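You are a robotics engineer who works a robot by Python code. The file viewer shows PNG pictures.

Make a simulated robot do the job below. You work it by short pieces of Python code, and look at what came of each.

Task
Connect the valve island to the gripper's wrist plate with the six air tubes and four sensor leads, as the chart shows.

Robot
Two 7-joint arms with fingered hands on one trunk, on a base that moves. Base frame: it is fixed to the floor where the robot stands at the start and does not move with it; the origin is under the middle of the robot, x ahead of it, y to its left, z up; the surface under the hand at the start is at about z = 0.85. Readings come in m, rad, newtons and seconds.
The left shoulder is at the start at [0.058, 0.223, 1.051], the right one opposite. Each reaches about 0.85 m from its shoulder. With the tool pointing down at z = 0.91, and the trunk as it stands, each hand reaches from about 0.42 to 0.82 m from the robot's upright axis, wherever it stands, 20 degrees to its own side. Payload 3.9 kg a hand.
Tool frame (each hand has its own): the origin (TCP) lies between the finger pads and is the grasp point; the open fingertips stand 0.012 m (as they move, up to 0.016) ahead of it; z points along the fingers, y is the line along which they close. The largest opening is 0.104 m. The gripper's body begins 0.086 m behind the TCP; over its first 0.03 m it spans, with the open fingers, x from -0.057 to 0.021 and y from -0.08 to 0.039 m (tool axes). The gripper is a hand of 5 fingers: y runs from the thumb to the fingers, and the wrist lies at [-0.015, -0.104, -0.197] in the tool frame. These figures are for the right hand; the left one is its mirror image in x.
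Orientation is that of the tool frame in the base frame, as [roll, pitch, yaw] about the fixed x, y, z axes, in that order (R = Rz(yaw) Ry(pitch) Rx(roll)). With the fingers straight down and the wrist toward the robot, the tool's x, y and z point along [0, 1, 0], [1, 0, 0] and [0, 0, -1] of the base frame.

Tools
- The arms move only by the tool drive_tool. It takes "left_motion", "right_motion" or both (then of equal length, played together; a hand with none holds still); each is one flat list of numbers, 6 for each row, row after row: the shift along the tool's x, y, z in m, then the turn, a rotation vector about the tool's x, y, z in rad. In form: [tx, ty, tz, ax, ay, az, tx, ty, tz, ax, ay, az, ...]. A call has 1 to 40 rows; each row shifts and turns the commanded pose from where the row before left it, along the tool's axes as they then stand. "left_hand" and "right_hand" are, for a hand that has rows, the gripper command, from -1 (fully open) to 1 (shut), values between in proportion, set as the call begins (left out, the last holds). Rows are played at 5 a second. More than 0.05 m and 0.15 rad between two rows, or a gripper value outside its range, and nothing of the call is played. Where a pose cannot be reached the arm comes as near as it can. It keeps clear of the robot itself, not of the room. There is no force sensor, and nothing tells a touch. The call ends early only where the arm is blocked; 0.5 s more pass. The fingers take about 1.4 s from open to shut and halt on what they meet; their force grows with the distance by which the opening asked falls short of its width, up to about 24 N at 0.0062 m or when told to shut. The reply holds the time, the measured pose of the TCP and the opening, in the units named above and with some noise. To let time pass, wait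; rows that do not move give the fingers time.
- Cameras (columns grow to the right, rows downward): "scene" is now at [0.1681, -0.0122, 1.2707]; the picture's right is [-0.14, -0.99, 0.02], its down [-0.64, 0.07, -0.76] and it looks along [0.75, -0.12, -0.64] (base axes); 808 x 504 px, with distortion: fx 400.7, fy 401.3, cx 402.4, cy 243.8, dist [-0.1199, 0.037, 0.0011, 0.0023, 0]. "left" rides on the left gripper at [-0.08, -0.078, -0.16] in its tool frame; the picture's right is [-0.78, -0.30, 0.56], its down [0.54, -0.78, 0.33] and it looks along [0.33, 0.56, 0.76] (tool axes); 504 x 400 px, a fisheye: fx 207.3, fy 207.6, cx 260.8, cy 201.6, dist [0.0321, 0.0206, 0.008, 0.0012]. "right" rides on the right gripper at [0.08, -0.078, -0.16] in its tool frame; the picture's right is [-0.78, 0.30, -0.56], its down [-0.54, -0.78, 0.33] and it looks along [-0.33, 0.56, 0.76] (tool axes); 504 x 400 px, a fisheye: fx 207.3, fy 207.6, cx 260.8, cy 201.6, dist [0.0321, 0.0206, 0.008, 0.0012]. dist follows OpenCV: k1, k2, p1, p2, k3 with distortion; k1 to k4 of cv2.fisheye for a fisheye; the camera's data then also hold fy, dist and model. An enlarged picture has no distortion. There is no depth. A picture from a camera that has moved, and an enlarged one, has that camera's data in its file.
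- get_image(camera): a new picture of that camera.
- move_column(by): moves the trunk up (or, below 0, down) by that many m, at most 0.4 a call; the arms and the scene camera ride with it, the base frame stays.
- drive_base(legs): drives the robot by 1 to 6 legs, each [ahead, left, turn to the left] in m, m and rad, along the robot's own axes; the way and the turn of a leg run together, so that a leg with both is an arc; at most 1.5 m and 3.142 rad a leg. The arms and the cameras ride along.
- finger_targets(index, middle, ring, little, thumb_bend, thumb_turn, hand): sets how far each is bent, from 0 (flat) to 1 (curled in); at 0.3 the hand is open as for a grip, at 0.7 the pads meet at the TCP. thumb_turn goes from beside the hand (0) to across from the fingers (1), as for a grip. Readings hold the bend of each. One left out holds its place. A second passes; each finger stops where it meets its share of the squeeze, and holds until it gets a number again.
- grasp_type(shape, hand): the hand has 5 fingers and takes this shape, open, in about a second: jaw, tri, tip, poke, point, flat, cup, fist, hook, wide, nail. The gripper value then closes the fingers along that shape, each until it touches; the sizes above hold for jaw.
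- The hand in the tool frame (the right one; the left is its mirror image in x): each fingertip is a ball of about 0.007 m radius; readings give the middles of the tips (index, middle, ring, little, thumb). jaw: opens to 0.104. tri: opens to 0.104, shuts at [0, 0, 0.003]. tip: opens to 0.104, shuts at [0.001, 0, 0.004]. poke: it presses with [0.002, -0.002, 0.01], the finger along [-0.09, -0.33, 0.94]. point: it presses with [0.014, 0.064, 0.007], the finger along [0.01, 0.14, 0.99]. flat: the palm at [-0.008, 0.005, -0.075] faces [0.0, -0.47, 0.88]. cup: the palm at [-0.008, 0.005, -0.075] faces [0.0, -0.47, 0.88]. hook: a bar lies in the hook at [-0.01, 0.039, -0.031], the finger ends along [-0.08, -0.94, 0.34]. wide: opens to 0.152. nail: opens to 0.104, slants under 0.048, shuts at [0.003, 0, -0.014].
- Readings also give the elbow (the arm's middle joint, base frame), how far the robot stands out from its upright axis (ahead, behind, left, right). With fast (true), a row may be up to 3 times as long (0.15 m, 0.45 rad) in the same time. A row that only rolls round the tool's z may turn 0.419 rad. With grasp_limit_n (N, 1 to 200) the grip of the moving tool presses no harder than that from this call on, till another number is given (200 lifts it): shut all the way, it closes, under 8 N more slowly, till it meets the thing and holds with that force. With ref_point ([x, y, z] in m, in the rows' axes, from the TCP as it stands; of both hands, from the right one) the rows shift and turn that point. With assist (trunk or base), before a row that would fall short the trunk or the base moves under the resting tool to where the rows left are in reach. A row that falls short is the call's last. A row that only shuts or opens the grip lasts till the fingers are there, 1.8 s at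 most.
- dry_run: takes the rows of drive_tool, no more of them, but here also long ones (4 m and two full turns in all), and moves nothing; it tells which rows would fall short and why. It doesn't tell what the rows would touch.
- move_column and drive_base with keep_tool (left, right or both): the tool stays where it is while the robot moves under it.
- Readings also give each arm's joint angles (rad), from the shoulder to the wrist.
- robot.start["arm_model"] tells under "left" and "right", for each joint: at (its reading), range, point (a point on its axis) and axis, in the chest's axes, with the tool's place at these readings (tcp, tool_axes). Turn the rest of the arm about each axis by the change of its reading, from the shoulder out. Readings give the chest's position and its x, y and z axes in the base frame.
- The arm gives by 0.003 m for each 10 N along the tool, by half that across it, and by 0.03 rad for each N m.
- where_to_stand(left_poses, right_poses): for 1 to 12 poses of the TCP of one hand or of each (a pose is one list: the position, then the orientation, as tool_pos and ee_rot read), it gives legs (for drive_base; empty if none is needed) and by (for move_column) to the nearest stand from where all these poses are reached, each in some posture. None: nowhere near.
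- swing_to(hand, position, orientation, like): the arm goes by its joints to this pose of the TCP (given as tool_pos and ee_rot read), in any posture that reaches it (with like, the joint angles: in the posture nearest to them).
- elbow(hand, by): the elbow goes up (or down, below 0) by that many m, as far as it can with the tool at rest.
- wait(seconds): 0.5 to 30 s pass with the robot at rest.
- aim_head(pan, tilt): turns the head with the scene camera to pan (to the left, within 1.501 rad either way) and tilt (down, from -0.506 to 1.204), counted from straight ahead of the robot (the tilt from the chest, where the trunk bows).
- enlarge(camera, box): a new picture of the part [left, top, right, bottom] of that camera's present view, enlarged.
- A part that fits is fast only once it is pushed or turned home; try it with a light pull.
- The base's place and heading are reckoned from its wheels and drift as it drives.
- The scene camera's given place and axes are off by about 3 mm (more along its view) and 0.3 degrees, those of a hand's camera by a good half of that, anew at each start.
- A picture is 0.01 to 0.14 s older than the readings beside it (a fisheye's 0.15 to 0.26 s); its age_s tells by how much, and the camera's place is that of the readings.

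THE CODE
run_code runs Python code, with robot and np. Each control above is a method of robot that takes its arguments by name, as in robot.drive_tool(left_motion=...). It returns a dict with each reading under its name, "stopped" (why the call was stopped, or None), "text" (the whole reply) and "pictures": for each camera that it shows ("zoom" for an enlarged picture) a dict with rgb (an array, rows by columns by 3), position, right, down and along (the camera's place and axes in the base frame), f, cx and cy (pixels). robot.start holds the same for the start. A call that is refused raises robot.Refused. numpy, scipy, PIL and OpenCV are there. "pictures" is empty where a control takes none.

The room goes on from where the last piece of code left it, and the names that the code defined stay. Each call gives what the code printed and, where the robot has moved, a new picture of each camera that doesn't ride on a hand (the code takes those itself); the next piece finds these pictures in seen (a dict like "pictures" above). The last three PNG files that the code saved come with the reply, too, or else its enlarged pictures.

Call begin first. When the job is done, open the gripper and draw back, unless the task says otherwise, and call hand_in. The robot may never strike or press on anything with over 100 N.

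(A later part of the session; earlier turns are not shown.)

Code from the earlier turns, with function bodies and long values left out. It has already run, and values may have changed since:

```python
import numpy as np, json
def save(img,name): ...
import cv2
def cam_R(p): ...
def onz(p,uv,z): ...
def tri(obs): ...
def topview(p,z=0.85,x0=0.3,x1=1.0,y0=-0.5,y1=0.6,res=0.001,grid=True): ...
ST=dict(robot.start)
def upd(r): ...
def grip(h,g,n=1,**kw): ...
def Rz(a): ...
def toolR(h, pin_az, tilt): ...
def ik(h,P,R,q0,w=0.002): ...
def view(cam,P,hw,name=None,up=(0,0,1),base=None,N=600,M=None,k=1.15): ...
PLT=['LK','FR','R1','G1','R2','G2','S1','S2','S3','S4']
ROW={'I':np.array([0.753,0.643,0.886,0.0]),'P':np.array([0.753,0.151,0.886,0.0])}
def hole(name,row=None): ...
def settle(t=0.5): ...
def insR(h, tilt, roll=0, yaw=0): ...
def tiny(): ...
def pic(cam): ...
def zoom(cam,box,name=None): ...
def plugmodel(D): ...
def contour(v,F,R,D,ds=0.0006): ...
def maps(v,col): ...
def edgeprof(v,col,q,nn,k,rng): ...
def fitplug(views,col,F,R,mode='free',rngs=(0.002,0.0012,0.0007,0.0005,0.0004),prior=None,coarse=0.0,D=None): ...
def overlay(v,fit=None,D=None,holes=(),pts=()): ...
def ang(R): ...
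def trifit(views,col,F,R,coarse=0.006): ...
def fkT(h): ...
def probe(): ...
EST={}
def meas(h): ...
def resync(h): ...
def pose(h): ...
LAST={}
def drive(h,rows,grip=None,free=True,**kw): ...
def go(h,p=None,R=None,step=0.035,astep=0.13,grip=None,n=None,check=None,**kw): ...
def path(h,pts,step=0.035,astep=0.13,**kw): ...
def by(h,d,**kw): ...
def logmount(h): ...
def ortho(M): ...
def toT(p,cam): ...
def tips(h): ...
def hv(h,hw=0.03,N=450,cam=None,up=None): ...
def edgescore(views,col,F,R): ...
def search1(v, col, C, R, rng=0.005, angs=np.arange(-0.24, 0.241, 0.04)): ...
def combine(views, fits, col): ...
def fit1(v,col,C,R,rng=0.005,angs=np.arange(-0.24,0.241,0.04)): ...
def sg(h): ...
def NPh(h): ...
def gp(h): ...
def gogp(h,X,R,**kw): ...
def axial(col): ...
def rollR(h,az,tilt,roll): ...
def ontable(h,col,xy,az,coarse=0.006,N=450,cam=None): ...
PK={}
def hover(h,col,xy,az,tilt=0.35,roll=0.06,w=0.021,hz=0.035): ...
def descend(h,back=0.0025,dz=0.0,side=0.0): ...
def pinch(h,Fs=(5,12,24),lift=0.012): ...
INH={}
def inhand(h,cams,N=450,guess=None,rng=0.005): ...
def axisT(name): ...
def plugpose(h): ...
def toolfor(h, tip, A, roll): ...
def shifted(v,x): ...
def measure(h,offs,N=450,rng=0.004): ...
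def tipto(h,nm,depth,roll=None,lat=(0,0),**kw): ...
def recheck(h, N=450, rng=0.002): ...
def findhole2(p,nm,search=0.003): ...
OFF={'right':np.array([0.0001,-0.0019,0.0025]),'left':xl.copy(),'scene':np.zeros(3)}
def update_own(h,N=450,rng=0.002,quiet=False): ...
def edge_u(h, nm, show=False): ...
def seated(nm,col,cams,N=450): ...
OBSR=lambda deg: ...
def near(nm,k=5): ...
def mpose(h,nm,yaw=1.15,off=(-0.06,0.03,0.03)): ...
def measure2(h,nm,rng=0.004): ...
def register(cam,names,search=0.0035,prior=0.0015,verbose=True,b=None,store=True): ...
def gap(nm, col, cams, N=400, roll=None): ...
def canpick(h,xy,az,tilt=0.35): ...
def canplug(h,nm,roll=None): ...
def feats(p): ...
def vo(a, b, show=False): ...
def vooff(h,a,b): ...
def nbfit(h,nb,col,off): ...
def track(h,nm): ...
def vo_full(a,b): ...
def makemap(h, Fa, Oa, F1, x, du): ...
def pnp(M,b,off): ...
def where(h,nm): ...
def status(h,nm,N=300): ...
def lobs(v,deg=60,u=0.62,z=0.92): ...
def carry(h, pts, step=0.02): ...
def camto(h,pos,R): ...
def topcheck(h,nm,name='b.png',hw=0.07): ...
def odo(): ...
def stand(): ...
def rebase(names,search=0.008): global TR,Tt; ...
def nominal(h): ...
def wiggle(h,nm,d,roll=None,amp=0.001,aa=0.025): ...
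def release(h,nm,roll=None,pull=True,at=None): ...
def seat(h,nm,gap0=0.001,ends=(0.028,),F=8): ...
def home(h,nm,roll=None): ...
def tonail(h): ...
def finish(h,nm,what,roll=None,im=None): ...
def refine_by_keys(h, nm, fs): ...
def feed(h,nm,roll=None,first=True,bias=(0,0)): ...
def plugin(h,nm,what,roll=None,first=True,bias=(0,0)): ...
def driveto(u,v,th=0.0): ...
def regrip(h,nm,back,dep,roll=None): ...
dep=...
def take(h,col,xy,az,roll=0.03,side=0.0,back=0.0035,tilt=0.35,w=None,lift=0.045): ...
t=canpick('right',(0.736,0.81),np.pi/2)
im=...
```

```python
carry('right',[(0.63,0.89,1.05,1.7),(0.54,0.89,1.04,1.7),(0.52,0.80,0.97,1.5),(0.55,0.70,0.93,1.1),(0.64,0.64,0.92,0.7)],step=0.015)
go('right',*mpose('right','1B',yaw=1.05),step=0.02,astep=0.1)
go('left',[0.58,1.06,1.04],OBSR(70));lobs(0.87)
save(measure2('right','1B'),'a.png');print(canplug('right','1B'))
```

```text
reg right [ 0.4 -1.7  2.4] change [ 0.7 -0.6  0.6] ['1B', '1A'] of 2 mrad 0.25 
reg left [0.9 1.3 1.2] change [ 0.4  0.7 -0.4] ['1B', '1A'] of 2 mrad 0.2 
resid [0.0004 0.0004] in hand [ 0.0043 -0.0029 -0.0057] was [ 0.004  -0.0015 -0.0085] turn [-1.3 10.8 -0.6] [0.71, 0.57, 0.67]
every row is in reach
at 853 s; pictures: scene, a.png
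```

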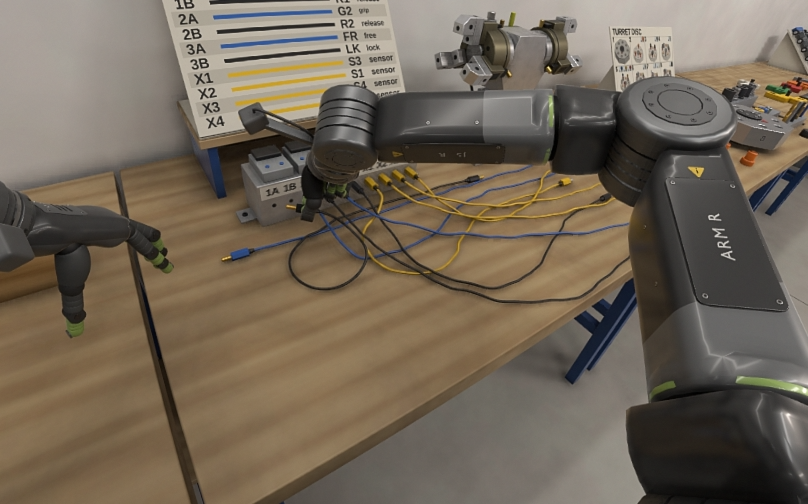

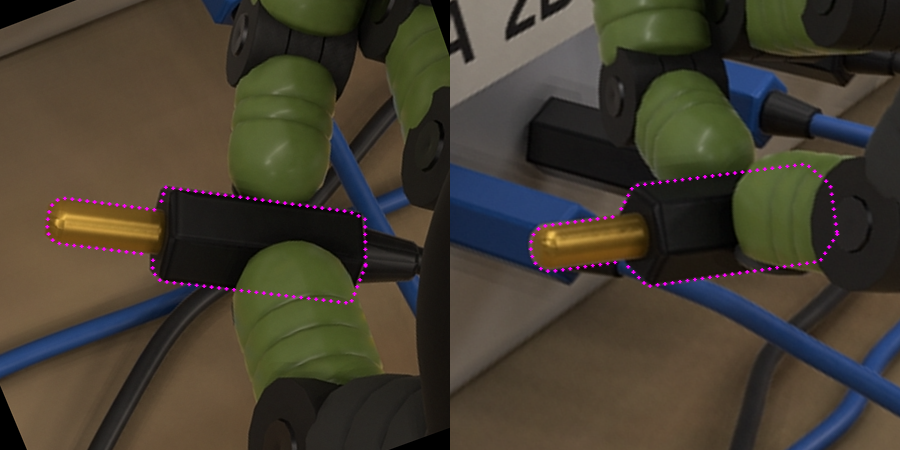

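```python
plugin('right','1B','k1 (right end near u .72, v .22)')
```

```text
reg right [-1.   0.3  0.3] change [-1.4  2.  -2.1] ['1B', '1A'] of 2 mrad 0.45 
recheck tip mm [ 1.6 -0.9  0.3] axis deg [-0.  -0.5  0.6] 0.79 w 0.0039
  key [-1.  -0.3  1.7  7.5 -2.3  3.6] 381 0.12
  by keys [-0.5  1.4  1.6] -> [-1.5  1.7  1.9]
reg right [-1.3  1.3  1.6] change [ 0.2 -0.4 -0.2] ['1B', '1A'] of 2 mrad 0.34 
  key [-0.3 -0.   0.4  3.4 -0.   0.9] 423 0.05
  by keys [-0.1  0.3  0.4] -> [-1.4  1.7  2. ]
recheck tip mm [ 0.  -0.2  0.1] axis deg [-0.  -0.3  0.3] 0.79 w 0.0044
recheck tip mm [ 0.2  0.  -0.1] axis deg [-0.  0. -0.] 0.72 w 0.0044
vo [-0.   1.5  0.9  1.7 -1.1 -0.2] 268 sd [0.1  0.09] edge 1.2 (0.12)
  tip [[-3.5, 1.7, 0.7], [-1.0, -0.1, 0.3]]
cmd 2.5 hand [ 3.4  0.6 -1. ] n 135 rear moved [-0.7 -0.1  0.4] inl 0.50 -> depth 2.7 w 0.0033 chest z 1.0625
cmd 5.5 hand [ 5.3  0.9 -1.3] n 140 rear moved [-1.   0.3  0.1] inl 0.42 -> depth 4.3 w 0.0035 chest z 1.0621
cmd 11.0 hand [11.1  0.9  0.5] n 134 rear moved [-3.   1.1  0.2] inl 0.35 -> depth 8.1 w 0.0038 chest z 1.0622
cmd 16.0 hand [13.7  0.3  1.2] n 128 rear moved [-3.2  0.3  1.1] inl 0.37 -> depth 10.6 w 0.0038 chest z 1.0616
cmd 19.0 hand [18.2  1.   1.4] n 116 rear moved [-3.2 -0.   1.5] inl 0.28 -> depth 15.0 w 0.0035 chest z 1.0616
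cmd 21.0 hand [18.5  1.1  1.5] n 107 rear moved [-3.8 -0.2  1.9] inl 0.30 -> depth 14.7 w 0.004 chest z 1.0616
cmd 14.0 hand [16.7  0.8  1. ] n 123 rear moved [-4.1 -0.   1.9] inl 0.31 -> depth 12.6 w 0.0061 chest z 1.0618
1B body front at [-0.9 -0.2 -0.5] centre [-0.9 -0.2 -0.7] [ 0.   1.1 -3.2] 0.79
at 881 s; pictures: scene, a.png
```

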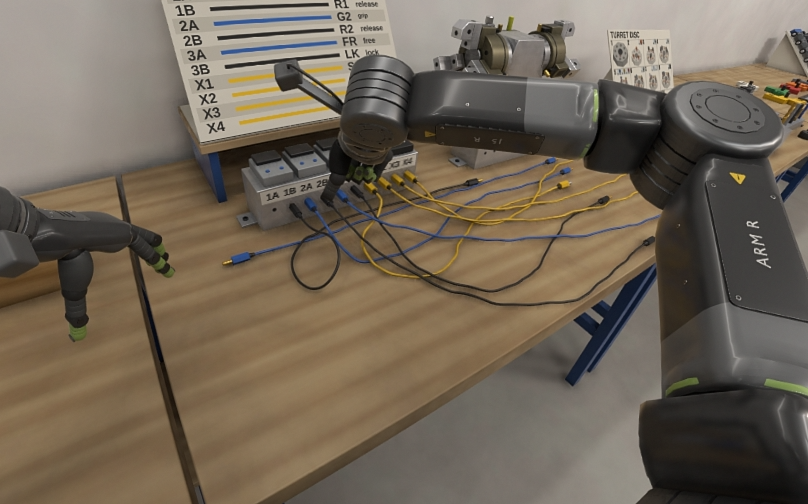

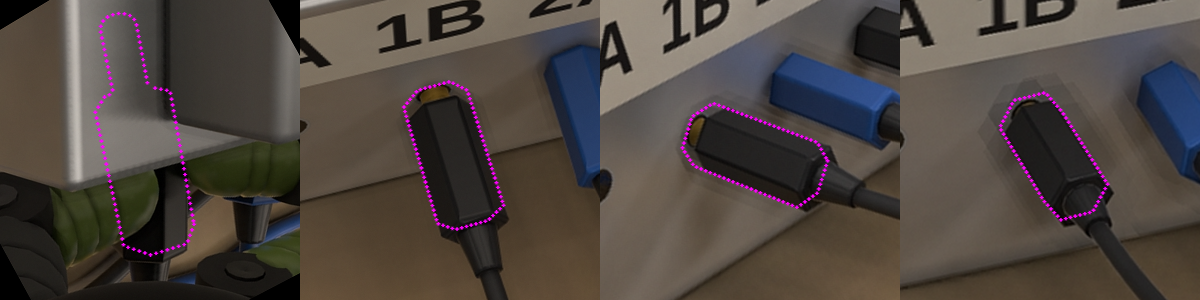

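```python
by('right',[-0.01,0,0.01]);upd(robot.grasp_type(shape='tip',hand='right'))
save(seat('right','1B',0.0045,ends=(0.030,0.028,0.0265,0.025)),'a.png')
v=topcheck('right','2B',hw=0.095)
```

```text
1B to 0.03 w 0.0 0.0 resid [-5.3 -1.2 -1.1] [0.0008, 0.0089, 0.0047] [-0.0025, -0.0077, 0.0033]
1B to 0.028 w 0.0 0.0 resid [-4.6 -1.6 -0.3] [0.0008, 0.0089, 0.0047] [-0.0025, -0.0077, 0.0033]
1B to 0.0265 w 0.0 0.0 resid [-5.7 -1.4 -0.5] [0.0008, 0.0089, 0.0047] [-0.0025, -0.0077, 0.0033]
1B to 0.025 w 0.0 0.0 resid [-5.1 -1.1 -1.8] [0.0008, 0.0089, 0.0047] [-0.0031, -0.0068, 0.0033]
at 902 s; pictures: scene, a.png, b.png
```

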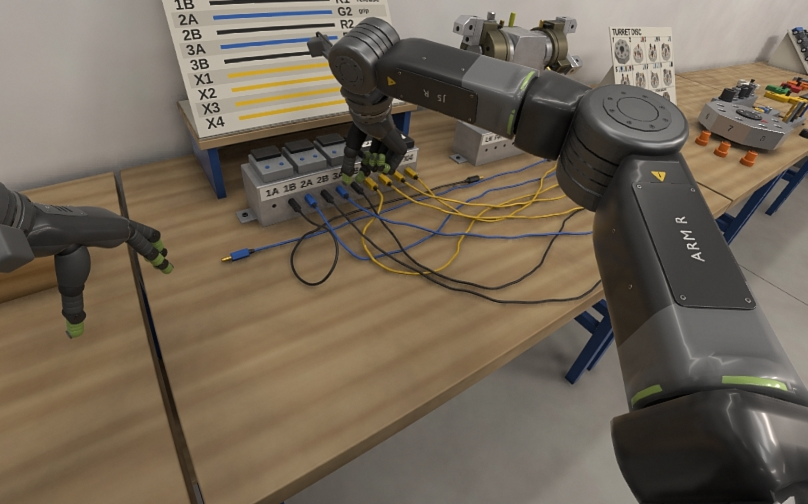

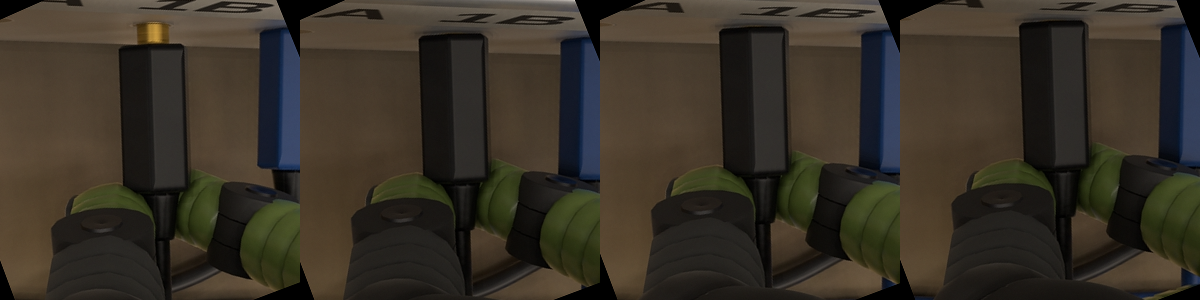

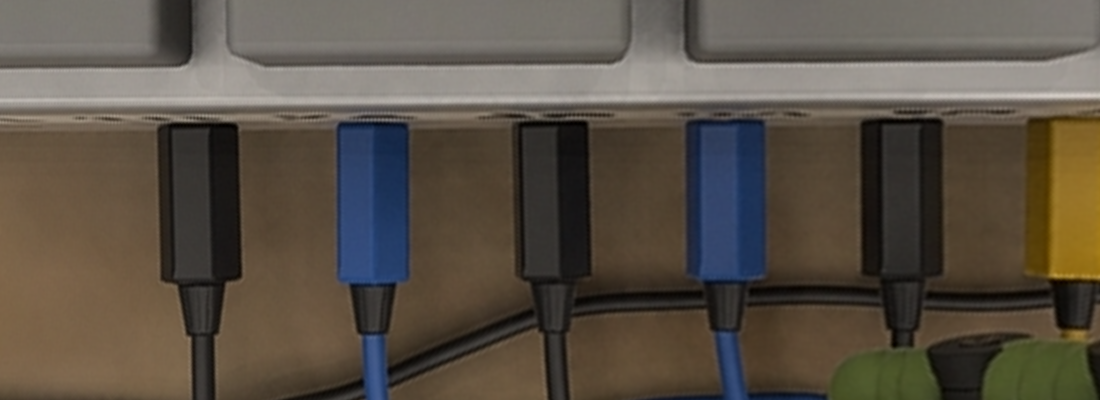

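```python
go('right',[0.64,0.60,0.98],toolR('right',1.3,0.35));tonail('right')
go('left',[0.58,1.06,1.04],OBSR(75))
driveto(0.05,0.885);upd(robot.aim_head(pan=-0.4,tilt=0.6));settle()
S=pic('scene');save(topview(S,z=0.856,x0=0.5,x1=0.8,y0=0.4,y1=0.9,res=0.0005),'a.png')
rebase(['1A','LK','R1','G2'])
v,f=hover('right','b',(0.699,0.715),np.pi/2,w=0.019,hz=0.045);save(overlay(v,f),'b.png')
```

```text
stand [0.0505 0.881  0.006 ] fix [-2.2  1.9 -0. ] -0.0063
rebase [-0.4  1.9  0.6] ['1A', 'LK', 'R1'] rms 0.45 stand [0.0498 0.8823 0.0066]
rebase [-0.  -0.  -0.1] ['1A', 'LK', 'R1'] rms 0.45 stand [0.0498 0.8824 0.0066]
hover [0.6973 0.719  0.8572] [89.1  0.   0. ] 0.98 w 0.0193
at 916 s; pictures: scene, a.png, b.png
```

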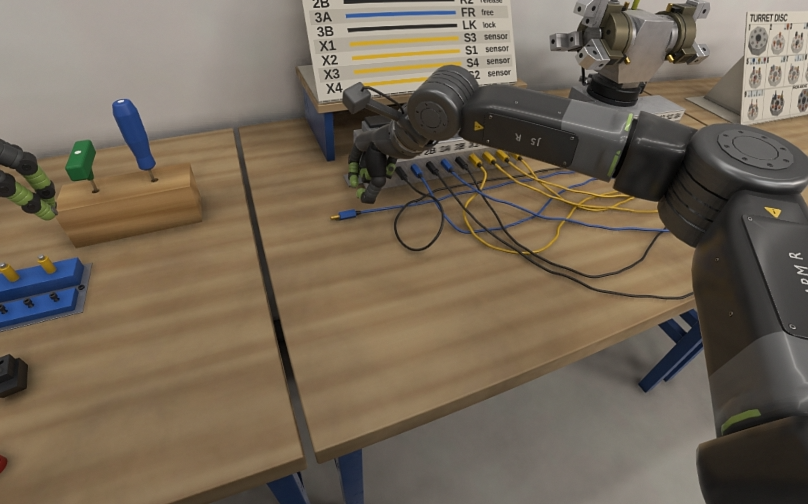

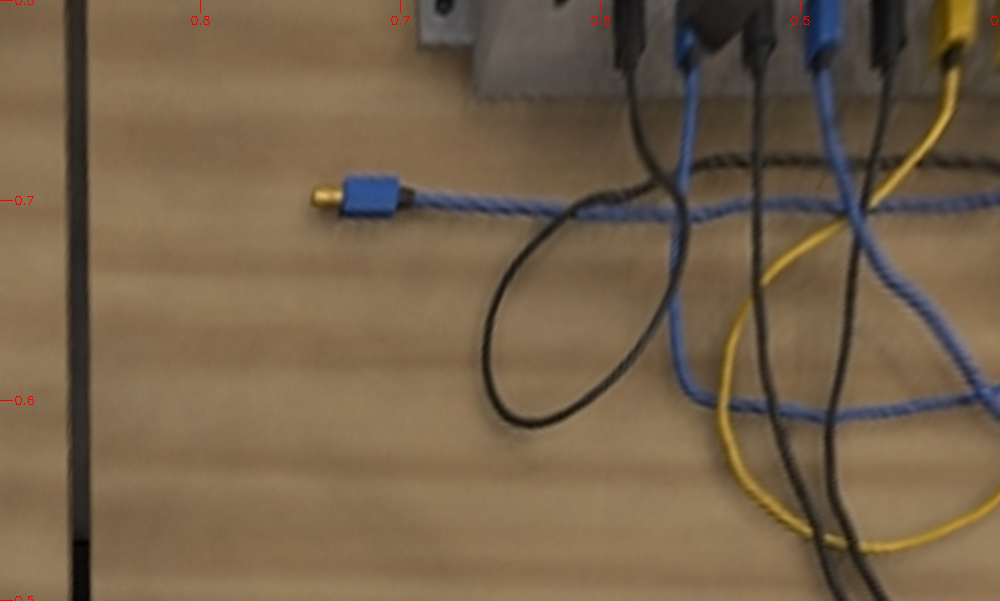

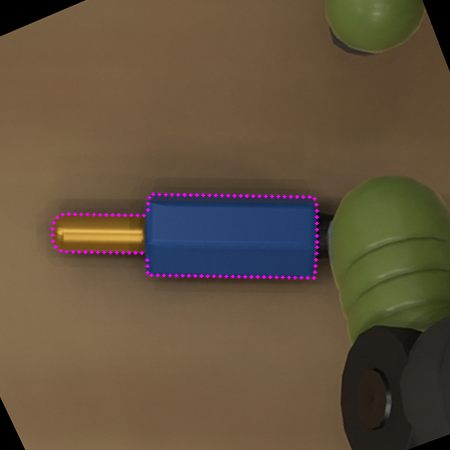

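```python
v2,f2=descend('right',back=0.0035)
if pinch('right'):
    nominal('right');by('right',[0,0,0.045],step=0.012)
    carry('right',[(0.63,0.72,0.915,1.3),(0.64,0.69,0.92,0.9)])
    go('right',*mpose('right','1A',yaw=1.05),step=0.02,astep=0.1)
    lobs(0.90)
    OFF['right']=np.array([0.0002,-0.0007,0.0019])
    save(np.hstack([overlay(v2,f2),measure2('right','1A')]),'a.png');print(canplug('right','1A'))
```

```text
down [0.6973 0.7184 0.8572] [89.1  0.   0.2] 0.9 [-0.0014  0.      0.001 ] [0.0024, 0.017, -0.013] [0.0016, -0.0173, -0.015]
pinch [0.0069, 0.0067, 0.0055, 0.004] [0.0064, 0.008, -0.0118] [0.0029, -0.0129, -0.0151]
reg right [ 1.6 -2.2  3.3] change [ 1.4 -1.5  1.4] ['1A'] of 1 mrad 0.15 
reg left [0.5 1.7 0.1] change [-0.6 -0.1 -0.7] ['1A'] of 1 mrad 0.11 
resid [0.0003 0.0003] in hand [ 0.0054 -0.0026 -0.0066] was [ 0.004  -0.0015 -0.0085] turn [-1.5 10.1  5.4] [0.83, 0.65, 0.72]
every row is in reach
at 933 s; pictures: scene, a.png
```

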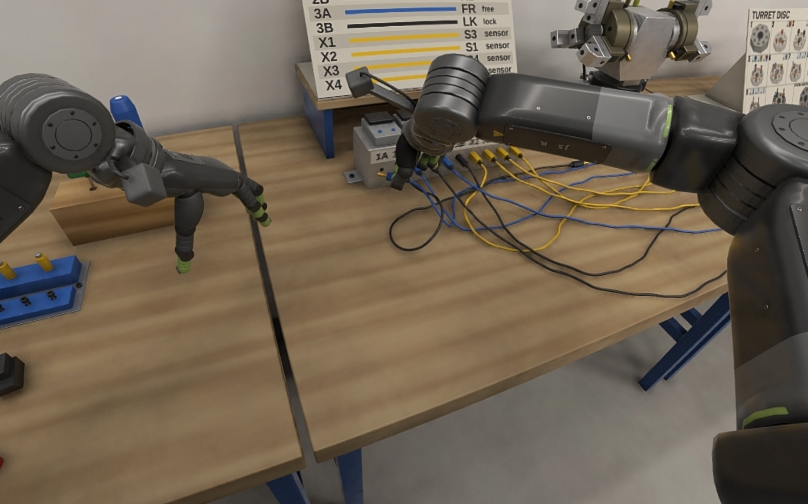

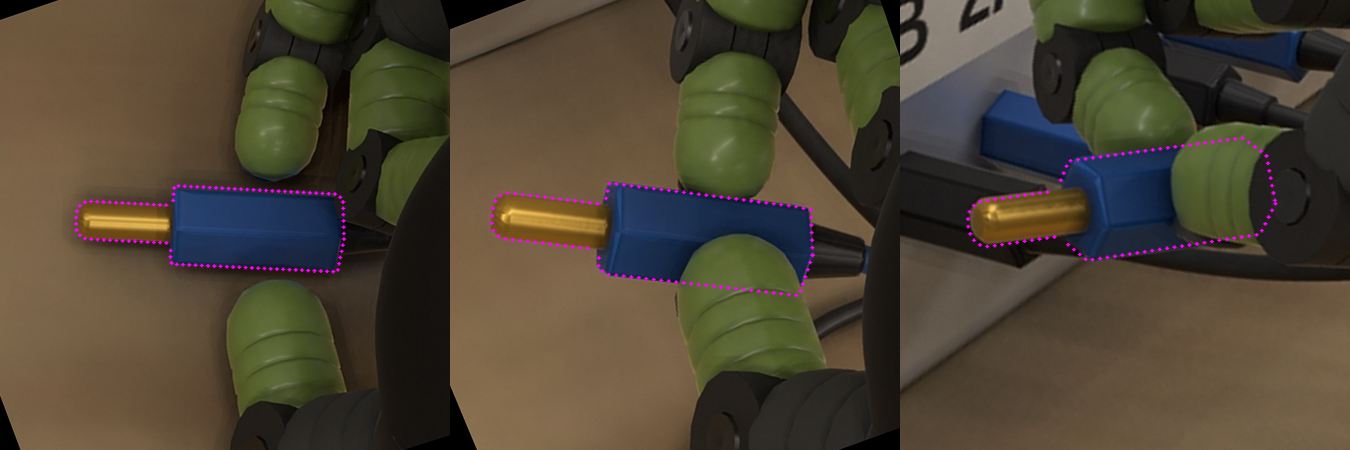

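```python
OFF['right']=np.array([0.0005,0.0003,0.0022])
plugin('right','1A','b1 (right end near u .70, v -.03)')
```

```text
reg right [ 2.7 -0.4  3.5] change [ 2.2 -0.7  1.3] ['1A'] of 1 mrad 0.12 
recheck tip mm [-0.1  0.1 -0.1] axis deg [-0.   0.1 -0.1] 0.82 w 0.0041
  key [-0.1  0.  -1.2  3.   2.3  2.6] 332 0.16
  key [-0.   0.  -0.5  0.6  3.8  2.4] 435 0.05
  by keys [ 0.3 -0.8 -0.8] -> [ 2.9 -1.3  2.7]
reg right [ 2.8 -1.4  2.8] change [-0.1 -0.1  0.1] ['1A'] of 1 mrad 0.01 
  key [-0.6 -0.   0.7  2.3  2.6  4.7] 325 0.04
  key [-0.2 -0.   0.7 -0.8  3.1  3.3] 487 0.08
  by keys [-0.2  0.7  0.7] -> [ 2.6 -0.7  3.5]
recheck tip mm [-0.2  0.   0. ] axis deg [ 0.  -0.1  0.1] 0.81 w 0.0041
recheck tip mm [-0.4  0.1  0. ] axis deg [-0.   0.1 -0.1] 0.82 w 0.0041
vo [ 0.   0.3  0.1 -2.1 -5.7 -3.9] 272 sd [0.13 0.12] edge -4.0 (0.01)
  tip [[-5.0, 0.4, 0.7], [-1.4, -0.5, 0.3]]
cmd 2.5 hand [ 3.5  0.3 -0. ] n 141 rear moved [ 0.5 -0.3  0.1] inl 0.68 -> depth 3.9 w 0.0041 chest z 1.0553
cmd 5.5 hand [5.9 0.1 0.2] n 132 rear moved [ 0.4 -0.4  0.2] inl 0.65 -> depth 6.3 w 0.0041 chest z 1.0553
cmd 11.0 hand [11.8  0.1 -0.4] n 118 rear moved [-1.1 -0.2  0.7] inl 0.56 -> depth 10.7 w 0.0035 chest z 1.0549
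cmd 16.0 hand [14.9  0.1  0. ] n 119 rear moved [-1.1 -0.4  0.9] inl 0.47 -> depth 13.8 w 0.0033 chest z 1.0556
cmd 19.0 hand [16.5  0.7  0.5] n 111 rear moved [-1.9 -0.4  1.3] inl 0.42 -> depth 14.6 w 0.0033 chest z 1.0547
cmd 21.0 hand [21.   0.6  0.2] n 100 rear moved [-2.3 -0.4  1.4] inl 0.34 -> depth 18.7 w 0.0032 chest z 1.0547
cmd 22.5 hand [21.6  0.6  0.7] n 113 rear moved [-2.4 -0.4  1.5] inl 0.32 -> depth 19.2 w 0.0032 chest z 1.0547
cmd 17.1 hand [20.3  1.3  0. ] n 107 rear moved [-1.4  0.3  0.4] inl 0.34 -> depth 18.9 w 0.0054 chest z 1.0563
1A body front at [-1.1  1.1  0.8] centre [-1.1  1.4  0.7] [ -1.3   0.3 -20.5] 0.79
at 962 s; pictures: scene, a.png
```

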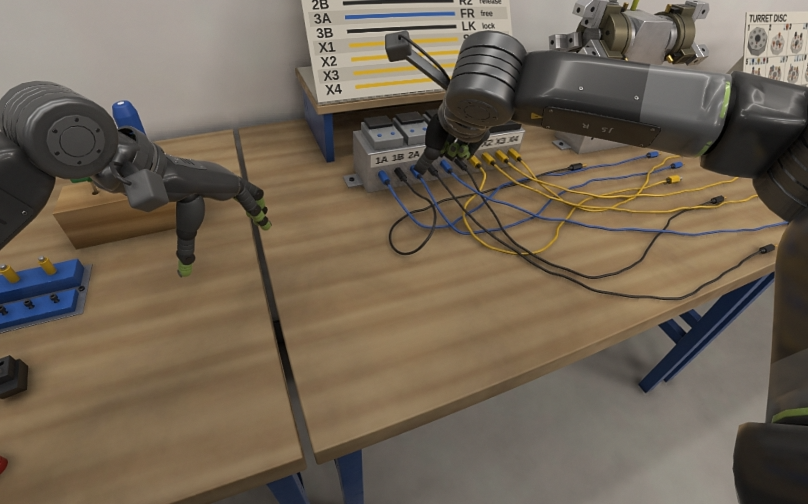

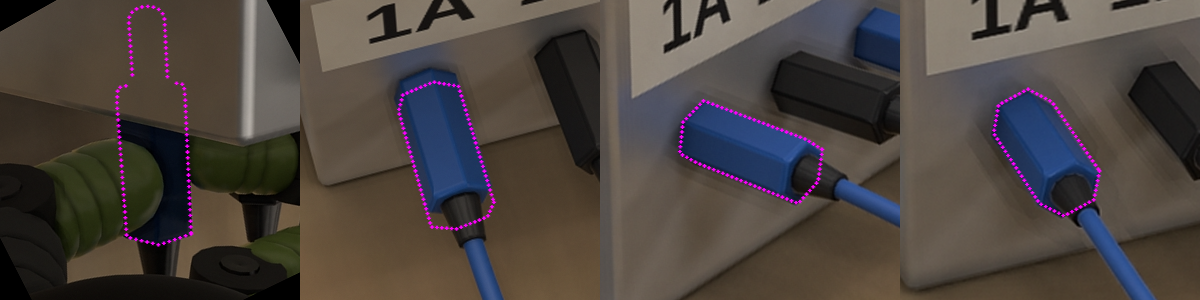

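```python
print(LAST['right'],EST['right']['vp']**.5,EST['right']['vr']**.5,OFF)
OFF['right']=np.array([0.,0,0.0018])
v=topcheck('right','2A',hw=0.085);print(LAST['right'])
go('right',[0.58,0.50,1.02],toolR('right',1.3,0.2));settle()
save(view('scene',hole('3A')+[-0.02,-0.01,0],0.19,N=1100,M=450)['rgb'],'a.png')
```

```text
(array([-0.0003, -0.0001, -0.0019]), array([ 0.0025, -0.0046,  0.    ])) 0.0007016386701669532 0.0015139680953192595 {'right': array([ 0.0028, -0.0009,  0.0033]), 'left': array([0.0005, 0.0017, 0.0001]), 'scene': array([-0.    ,  0.0008,  0.0003])}
(array([-0.0008, -0.002 ,  0.0008]), array([-0.0004,  0.0009,  0.0044]))
at 967 s; pictures: scene, b.png, a.png
```

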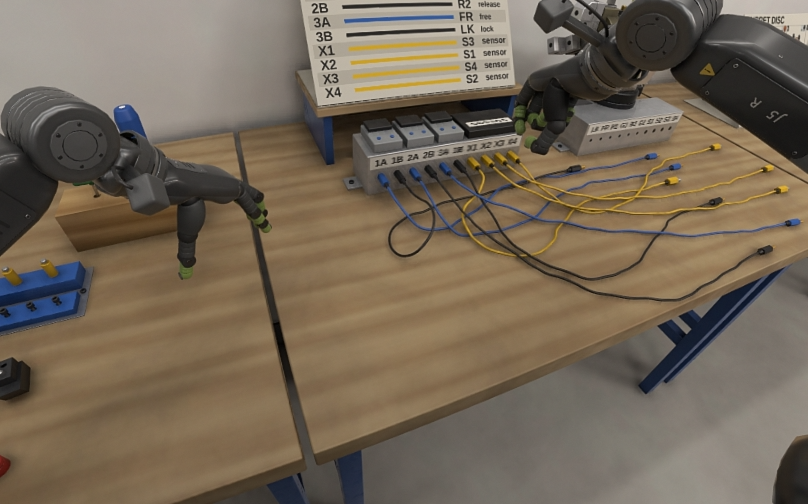

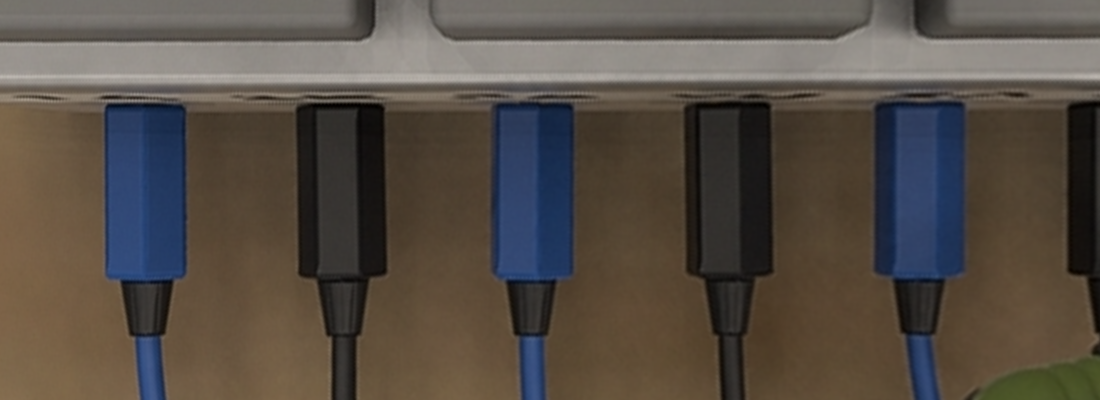

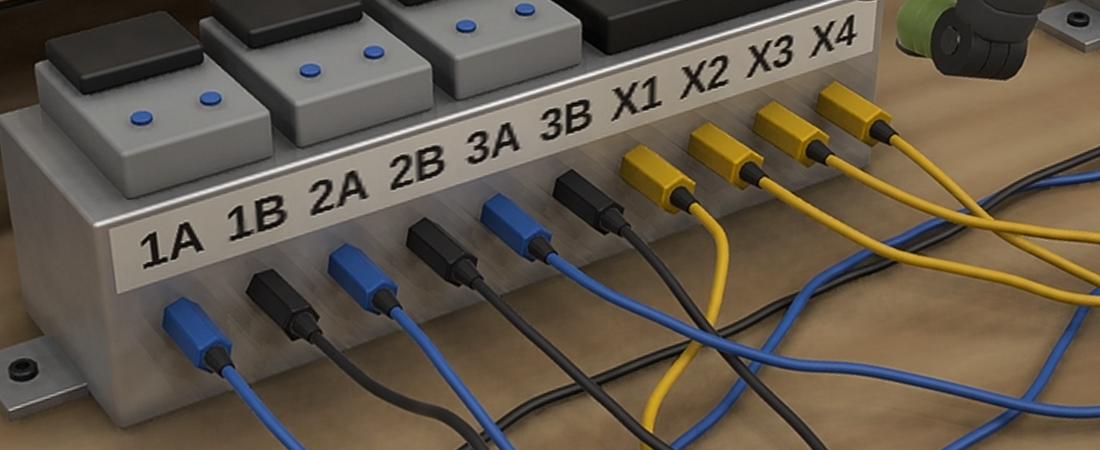

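```python
OBSL=lambda deg: Rz(np.radians(deg))@toolR('right',np.pi/2,0)
go('left',[0.56,1.18,1.08],OBSR(30))
go('right',[0.56,0.55,1.08],OBSL(30))
upd(robot.grasp_type(shape='nail',hand='left'));grip('left',0.6,3)
driveto(0.05,0.16);upd(robot.aim_head(pan=0.0,tilt=0.65));settle()
ok,fs=register('scene',PLT,0.012,prior=0.01,store=False)
S=pic('scene');save(topview(S,z=0.855,x0=0.33,x1=0.8,y0=-0.35,y1=0.72,res=0.0008),'a.png')
zoom('scene',[400,0,700,190],'b.png')
```

```text
!! None ['right hand out of reach, approached as far as the arm can: row 7 (row 7: joint 7 at its end (1 is at the shoulder); short by 0.01 m and 0.105 rad)'] [ 0.003  -0.0052 -0.0087] [ 0.0316  0.0042 -0.104 ]
stand [ 0.028   0.1724 -0.0494] fix [ 2.2 -2.8 -0. ] -0.001
reg scene [ 4.9  0.5 -1.5] change [ 5.  -0.4 -1.8] ['LK', 'FR', 'R1', 'G1', 'R2', 'G2', 'S1', 'S2', 'S3', 'S4'] of 10 mrad 0.16
at 981 s; pictures: scene, a.png, b.png
```

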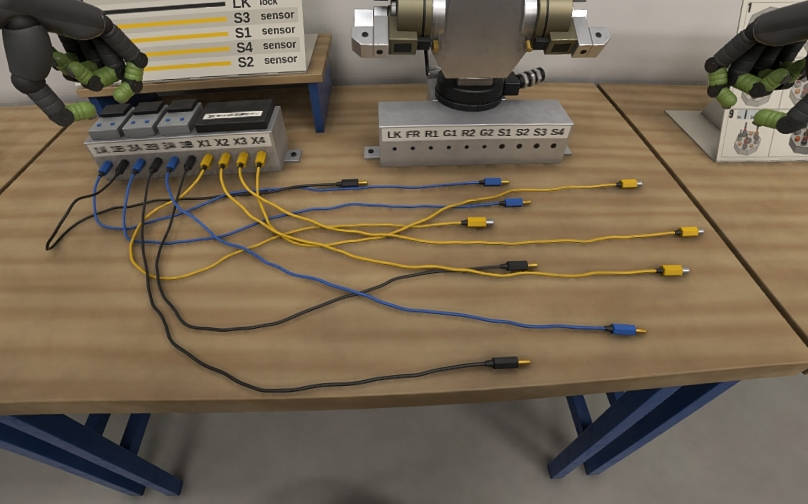

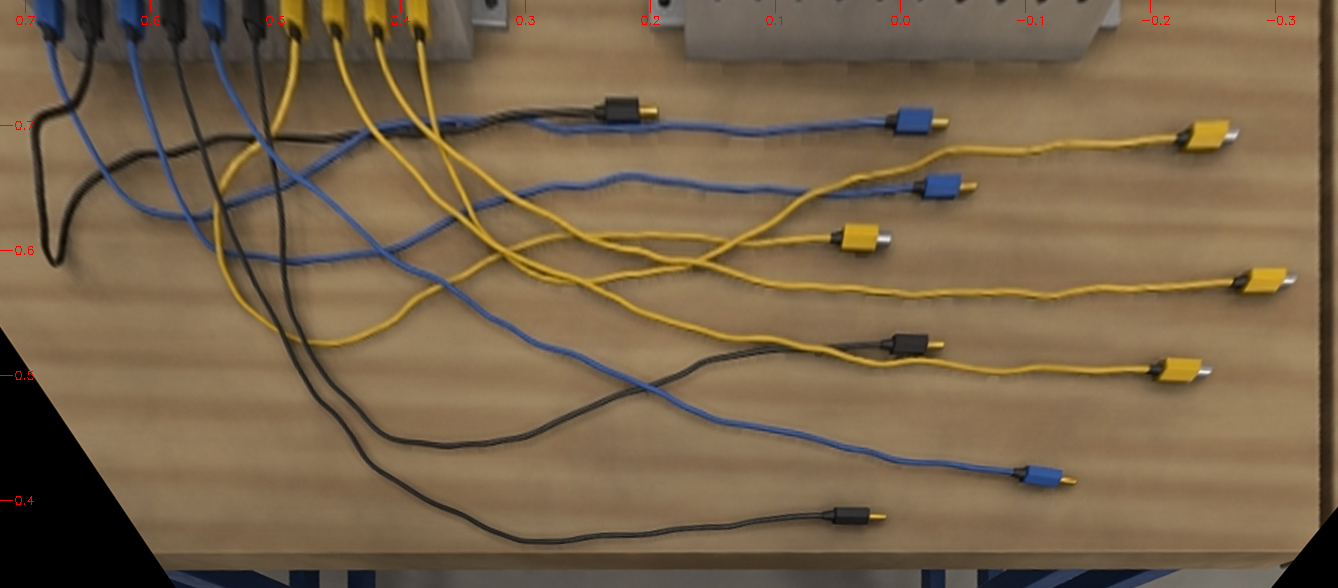

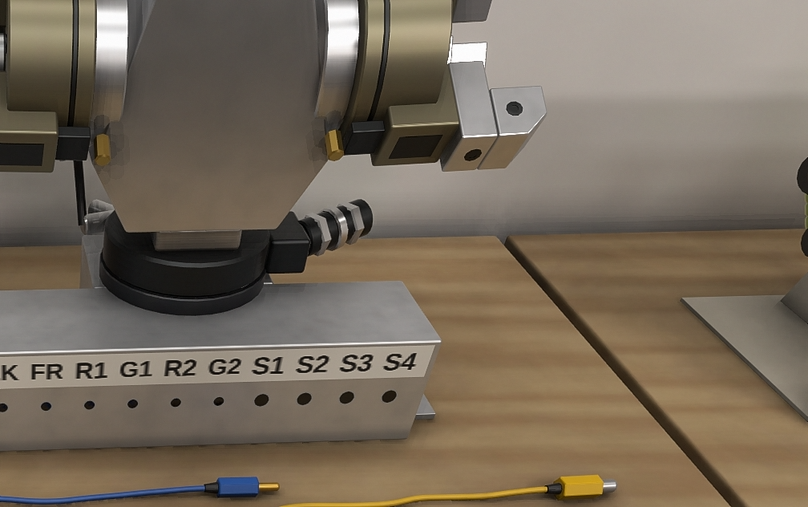

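```python
print(ST['left_joint angles'],ST['right_joint angles'],stand())
cp0,cR0=np.array([0.0208,0,1.0562]),np.array(robot.start['chest axes']).T
def ikscan(h,R,X,seeds):
    out=[]
    for q0 in seeds:
        q,e_,a,m=ik(h,cR0.T@(np.array(X)-cp0),cR0.T@R,np.array(q0))
        out.append(('%.2f'%m,np.round(q,1).tolist()) if e_<0.002 and a<0.01 else ('--',np.round(q,1).tolist()))
    return out
sl=[[2.0,0.5,-2.1,1.4,2.0,-1.8,2.2],[2.0,0.5,-2.1,1.4,-1.1,1.8,-0.9],[2.0,0.5,-1.0,1.4,1.4,-1.8,2.0]]
for y in(0.15,0.25,0.35):
    print('left ins',y,ikscan('left',insR('left',0.24,-0.35),[0.69,y,0.875],sl))
print('left pick',ikscan('left',toolR('left',-np.pi/2,0.35),[0.5,0.1,0.845],[[1.5,0.9,-1,1.8,1.6,-1.3,0.3]]))
sr=[[1.5,0.8,-1.0,1.8,-1.6,1.35,-2.9],[1.5,0.8,-1.0,1.8,1.5,-1.35,-0.2]]
for deg in(0,20,40,60):
    for y in(-0.1,0.05):
        print('obs',deg,y,ikscan('right',OBSL(deg),[0.57,y,0.92],sr))
tiny()
```

```text
[1.789, 1.002, -0.873, 1.669, 1.576, -1.66, 0.147] [1.815, 1.121, -0.939, 1.632, -1.541, 1.611, -3.012] [ 0.028   0.1724 -0.0494]
left ins 0.15 [('0.11', [1.7, -0.1, -1.7, 0.5, 0.7, -1.9, 2.2]), ('0.18', [1.8, -0.2, -2.0, 0.5, -2.1, 1.8, -0.9]), ('0.11', [1.7, -0.1, -1.7, 0.5, 0.7, -1.9, 2.2])]
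left ins 0.25 [('0.16', [1.8, 0.2, -1.9, 0.9, 0.9, -1.8, 2.2]), ('0.25', [1.9, 0.1, -2.1, 0.9, -2.0, 1.8, -0.8]), ('0.16', [1.8, 0.2, -1.9, 0.9, 0.9, -1.8, 2.2])]
left ins 0.35 [('0.22', [1.8, 0.4, -1.8, 1.0, 0.7, -1.8, 2.1]), ('0.33', [1.9, 0.4, -2.1, 1.0, -2.1, 1.7, -0.9]), ('0.22', [1.8, 0.4, -1.8, 1.0, 0.7, -1.8, 2.1])]
left pick [('0.38', [1.5, 0.9, -1.3, 2.1, 0.9, -1.2, 1.4])]
obs 0 -0.1 [('0.70', [2.0, 0.6, -1.7, 1.8, -2.0, 1.3, -1.9]), ('0.62', [1.9, 0.6, -1.6, 1.8, 1.1, -1.4, 1.2])]
obs 0 0.05 [('0.55', [2.0, 0.1, -1.8, 1.5, -1.9, 1.3, -1.7]), ('0.56', [2.0, 0.2, -1.6, 1.5, 1.2, -1.4, 1.4])]
obs 20 -0.1 [('0.71', [1.9, 0.7, -1.6, 1.8, -1.9, 1.1, -2.3]), ('0.75', [1.8, 0.7, -1.4, 1.8, 1.2, -1.3, 0.8])]
obs 20 0.05 [('0.65', [2.0, 0.2, -1.7, 1.5, -1.9, 1.2, -2.1]), ('0.65', [1.9, 0.2, -1.5, 1.5, 1.2, -1.3, 1.0])]
obs 40 -0.1 [('0.20', [1.9, 0.7, -1.5, 1.7, -1.7, 1.1, -2.8]), ('0.82', [1.7, 0.7, -1.3, 1.7, 1.4, -1.2, 0.3])]
obs 40 0.05 [('0.45', [1.9, 0.3, -1.6, 1.5, -1.7, 1.0, -2.5]), ('0.70', [1.8, 0.3, -1.4, 1.5, 1.3, -1.2, 0.6])]
obs 60 -0.1 [('--', [1.9, 0.7, -1.6, 1.7, -1.6, 1.0, -3.0]), ('0.80', [1.7, 0.7, -1.2, 1.6, 1.6, -1.2, -0.2])]
obs 60 0.05 [('--', [1.9, 0.3, -1.5, 1.5, -1.6, 1.0, -3.0]), ('0.69', [1.7, 0.3, -1.3, 1.4, 1.5, -1.2, 0.0])]
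at 981 s; pictures: a.png
```

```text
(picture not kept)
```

```python
upd(robot.aim_head(pan=-0.15,tilt=0.35));settle()
G1=view('scene',[0.82,0.01,1.02],0.19,N=900,M=600);G2=view('right',[0.82,0.01,1.02],0.19,N=700,M=600);G3=view('left',[0.82,0.01,1.02],0.19,N=700,M=600)
save(G1['rgb'],'a.png');save(np.hstack([G2['rgb'],G3['rgb']]),'b.png');print(G1['position'],G2['position'],G3['position'])
```

```text
[0.2009 0.1485 1.2886] [ 0.4232 -0.1542  1.2324] [0.442 0.411 1.241]
at 983 s; pictures: scene, a.png, b.png
```

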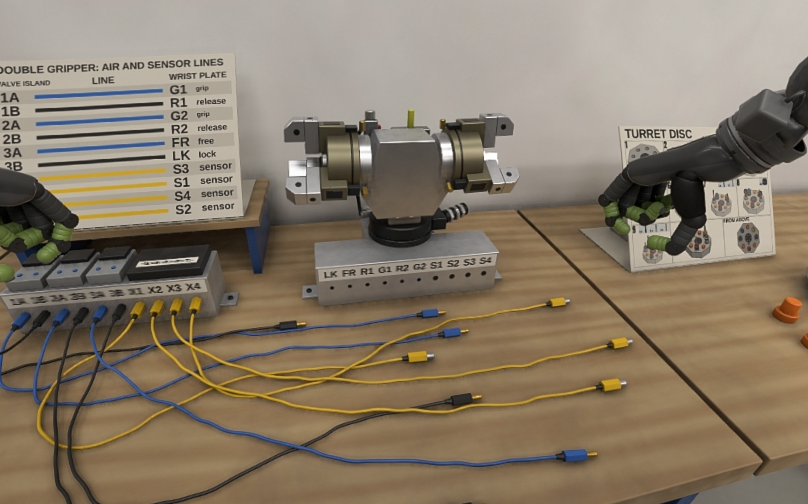

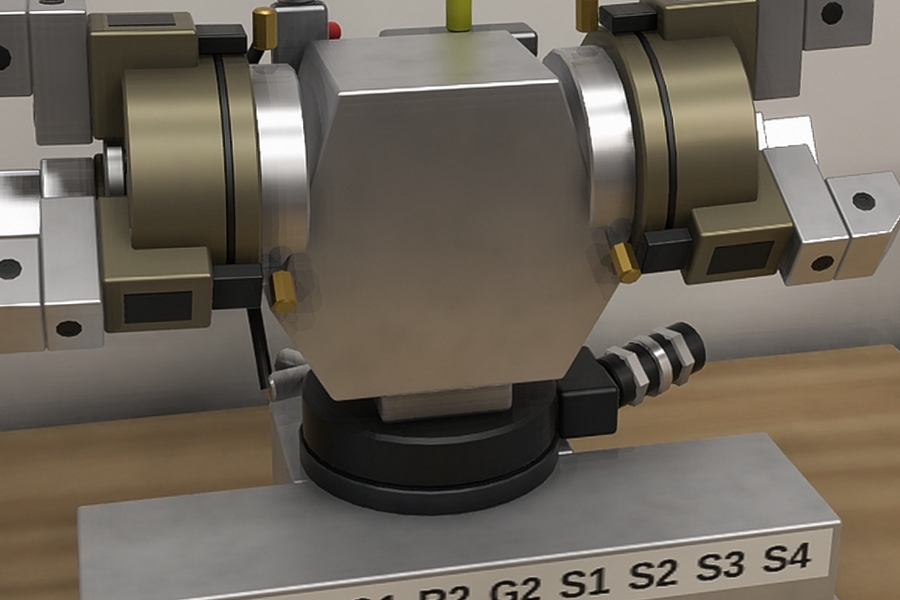

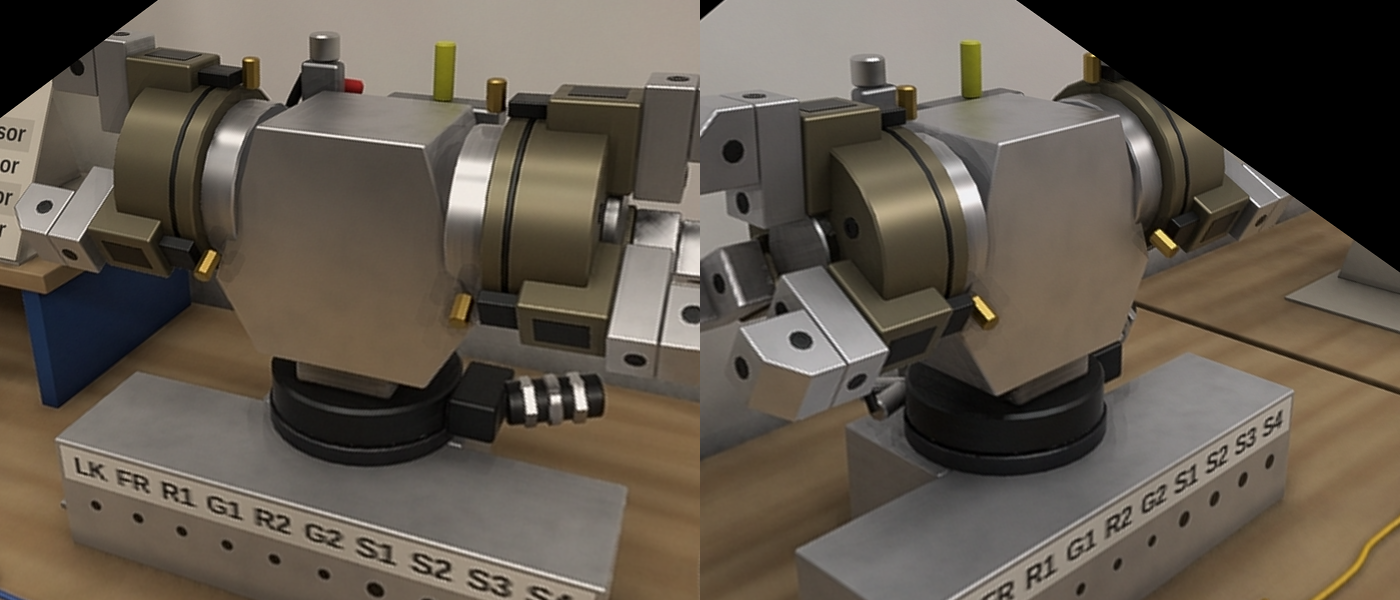

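```python
pts={'hex top L':[(338,96),(258,128),(298,147)],'hex top R':[(557,81),(427,150),(418,117)],'hex bot L':[(336,400),(253,352),(298,397)],'hex bot R':[(566,378),(427,388),(418,343)],
'jawL hole low':[(68,329),(68,249),(156,381)],'jawL hole tip':[(8,268),(44,206),(101,341)],'brass L':[(284,298),(204,272),(288,320)],'brass R':[(628,272),(459,319),(468,250)],'plate corner R':[(840,523),None,(592,392)],
'jawR hole low':[(822,263),(634,360),None],'jawR hole tip':[(864,201),(692,315),None]}
for k,uv in pts.items():
    X,e=tri([(g,u) for g,u in zip((G1,G2,G3),uv) if u is not None]);print(k,X,np.round(np.abs(e).max(),1))
print(ROW['P'],OFF)
tiny()
```

```text
hex top L [0.8104 0.0564 1.1139] 2.5
hex top R [ 0.8109 -0.0328  1.1137] 5.1
hex bot L [0.8057 0.0628 0.985 ] 2.2
hex bot R [ 0.8111 -0.0388  0.9816] 2.1
jawL hole low [0.7843 0.1664 1.0383] 2.4
jawL hole tip [0.7926 0.1859 1.0601] 2.5
brass L [0.7917 0.0828 1.038 ] 3.6
brass R [ 0.7926 -0.0587  1.0369] 3.0
plate corner R [ 0.7572 -0.1474  0.928 ] 1.0
jawR hole low [ 0.7832 -0.1408  1.037 ] 2.3
jawR hole tip [ 0.7907 -0.1609  1.0599] 2.9
[0.7593 0.1474 0.8868 0.0021] {'right': array([0.    , 0.    , 0.0018]), 'left': array([0.0005, 0.0017, 0.0001]), 'scene': array([-0.    ,  0.0008,  0.0003])}
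at 983 s; pictures: a.png
```

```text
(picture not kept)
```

```python
go('left',[0.58,0.28,1.0],toolR('left',-np.pi/2,0.2));settle()
go('right',[0.60,-0.22,0.99],OBSL(10));settle()
b=pic('left');cpos=b['position'];print(cpos)
C1=view('scene',cpos,0.05,N=500);
J=[0.79,-0.12,1.04]
J1=view('right',J,0.08,N=600);J2=view('left',J,0.08,N=600)
def cube(a,c):
    R=cam_R(b);return np.array([cpos+R@np.array([i*a,j*a,c+k*a]) for i in(-1,1) for j in(-1,1) for k in(-1,1)])
save(overlay(C1,pts=cube(0.013,-0.013)),'a.png');save(np.hstack([J1['rgb'],J2['rgb']]),'b.png');print(J1['position'],J2['position'])
```

```text
[0.501  0.2272 1.1753]
[ 0.5101 -0.1568  1.1496] [0.501  0.2272 1.1753]
at 987 s; pictures: scene, a.png, b.png
```

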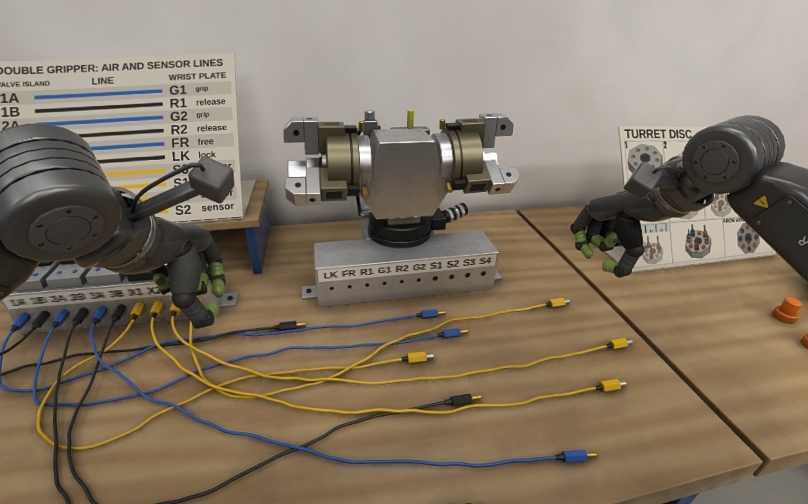

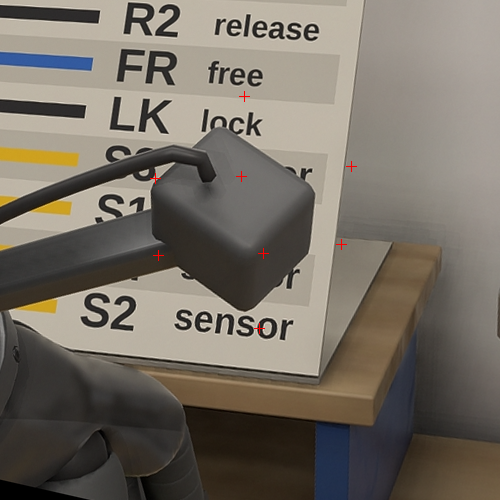

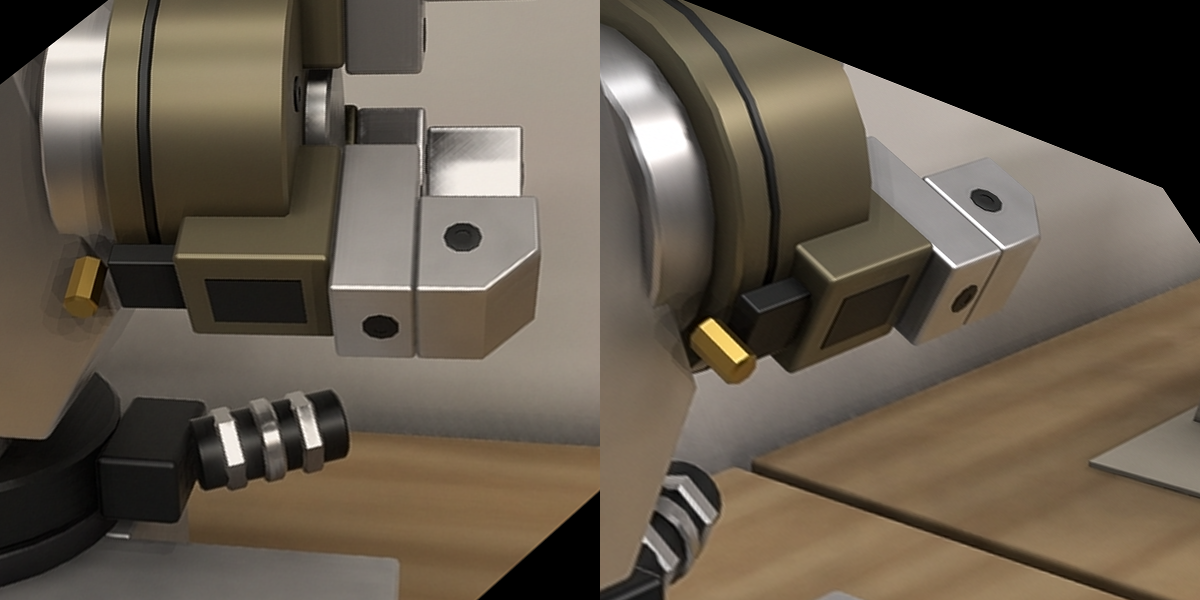

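```python
for k,uv in {'A':[(331,288),(350,268)],'B':[(336,357),(315,345)],'oliveA':[(175,257),(232,284)],'oliveB':[(191,333),(195,371)],'brass':[(82,305),(140,370)]}.items():
    X,e=tri([(J1,uv[0]),(J2,uv[1])]);print(k,X,np.round(np.abs(e).max(),1))
print('flange front',onz(G1,[(430,514)],0.928),'top',onz(G1,[(430,445)],0.958))
ok,fs=register('left',PLT,0.008,prior=0.01,store=False);ok,fs=register('right',PLT,0.008,prior=0.01,store=False)
tiny()
```

```text
A [ 0.7803 -0.1293  1.0481] 2.1
B [ 0.7924 -0.1297  1.0237] 2.7
oliveA [ 0.7851 -0.0876  1.0525] 0.4
oliveB [ 0.7985 -0.088   1.0259] 2.5
brass [ 0.7901 -0.0597  1.0358] 1.4
flange front [[0.8021 0.0229 0.928 ]] top [[0.8089 0.0213 0.958 ]]
reg left [ 4.1  2.7 -0.2] change [ 3.6  1.  -0.3] ['LK', 'FR', 'R1', 'G1', 'R2', 'G2', 'S1', 'S2', 'S3', 'S4'] of 10 mrad 0.31 
reg right [ 4.6 -0.1  0.3] change [ 4.6 -0.1 -1.5] ['LK', 'FR', 'R1', 'G1', 'R2', 'G2', 'S1', 'S2', 'S3', 'S4'] of 10 mrad 0.59
at 987 s; pictures: a.png
```

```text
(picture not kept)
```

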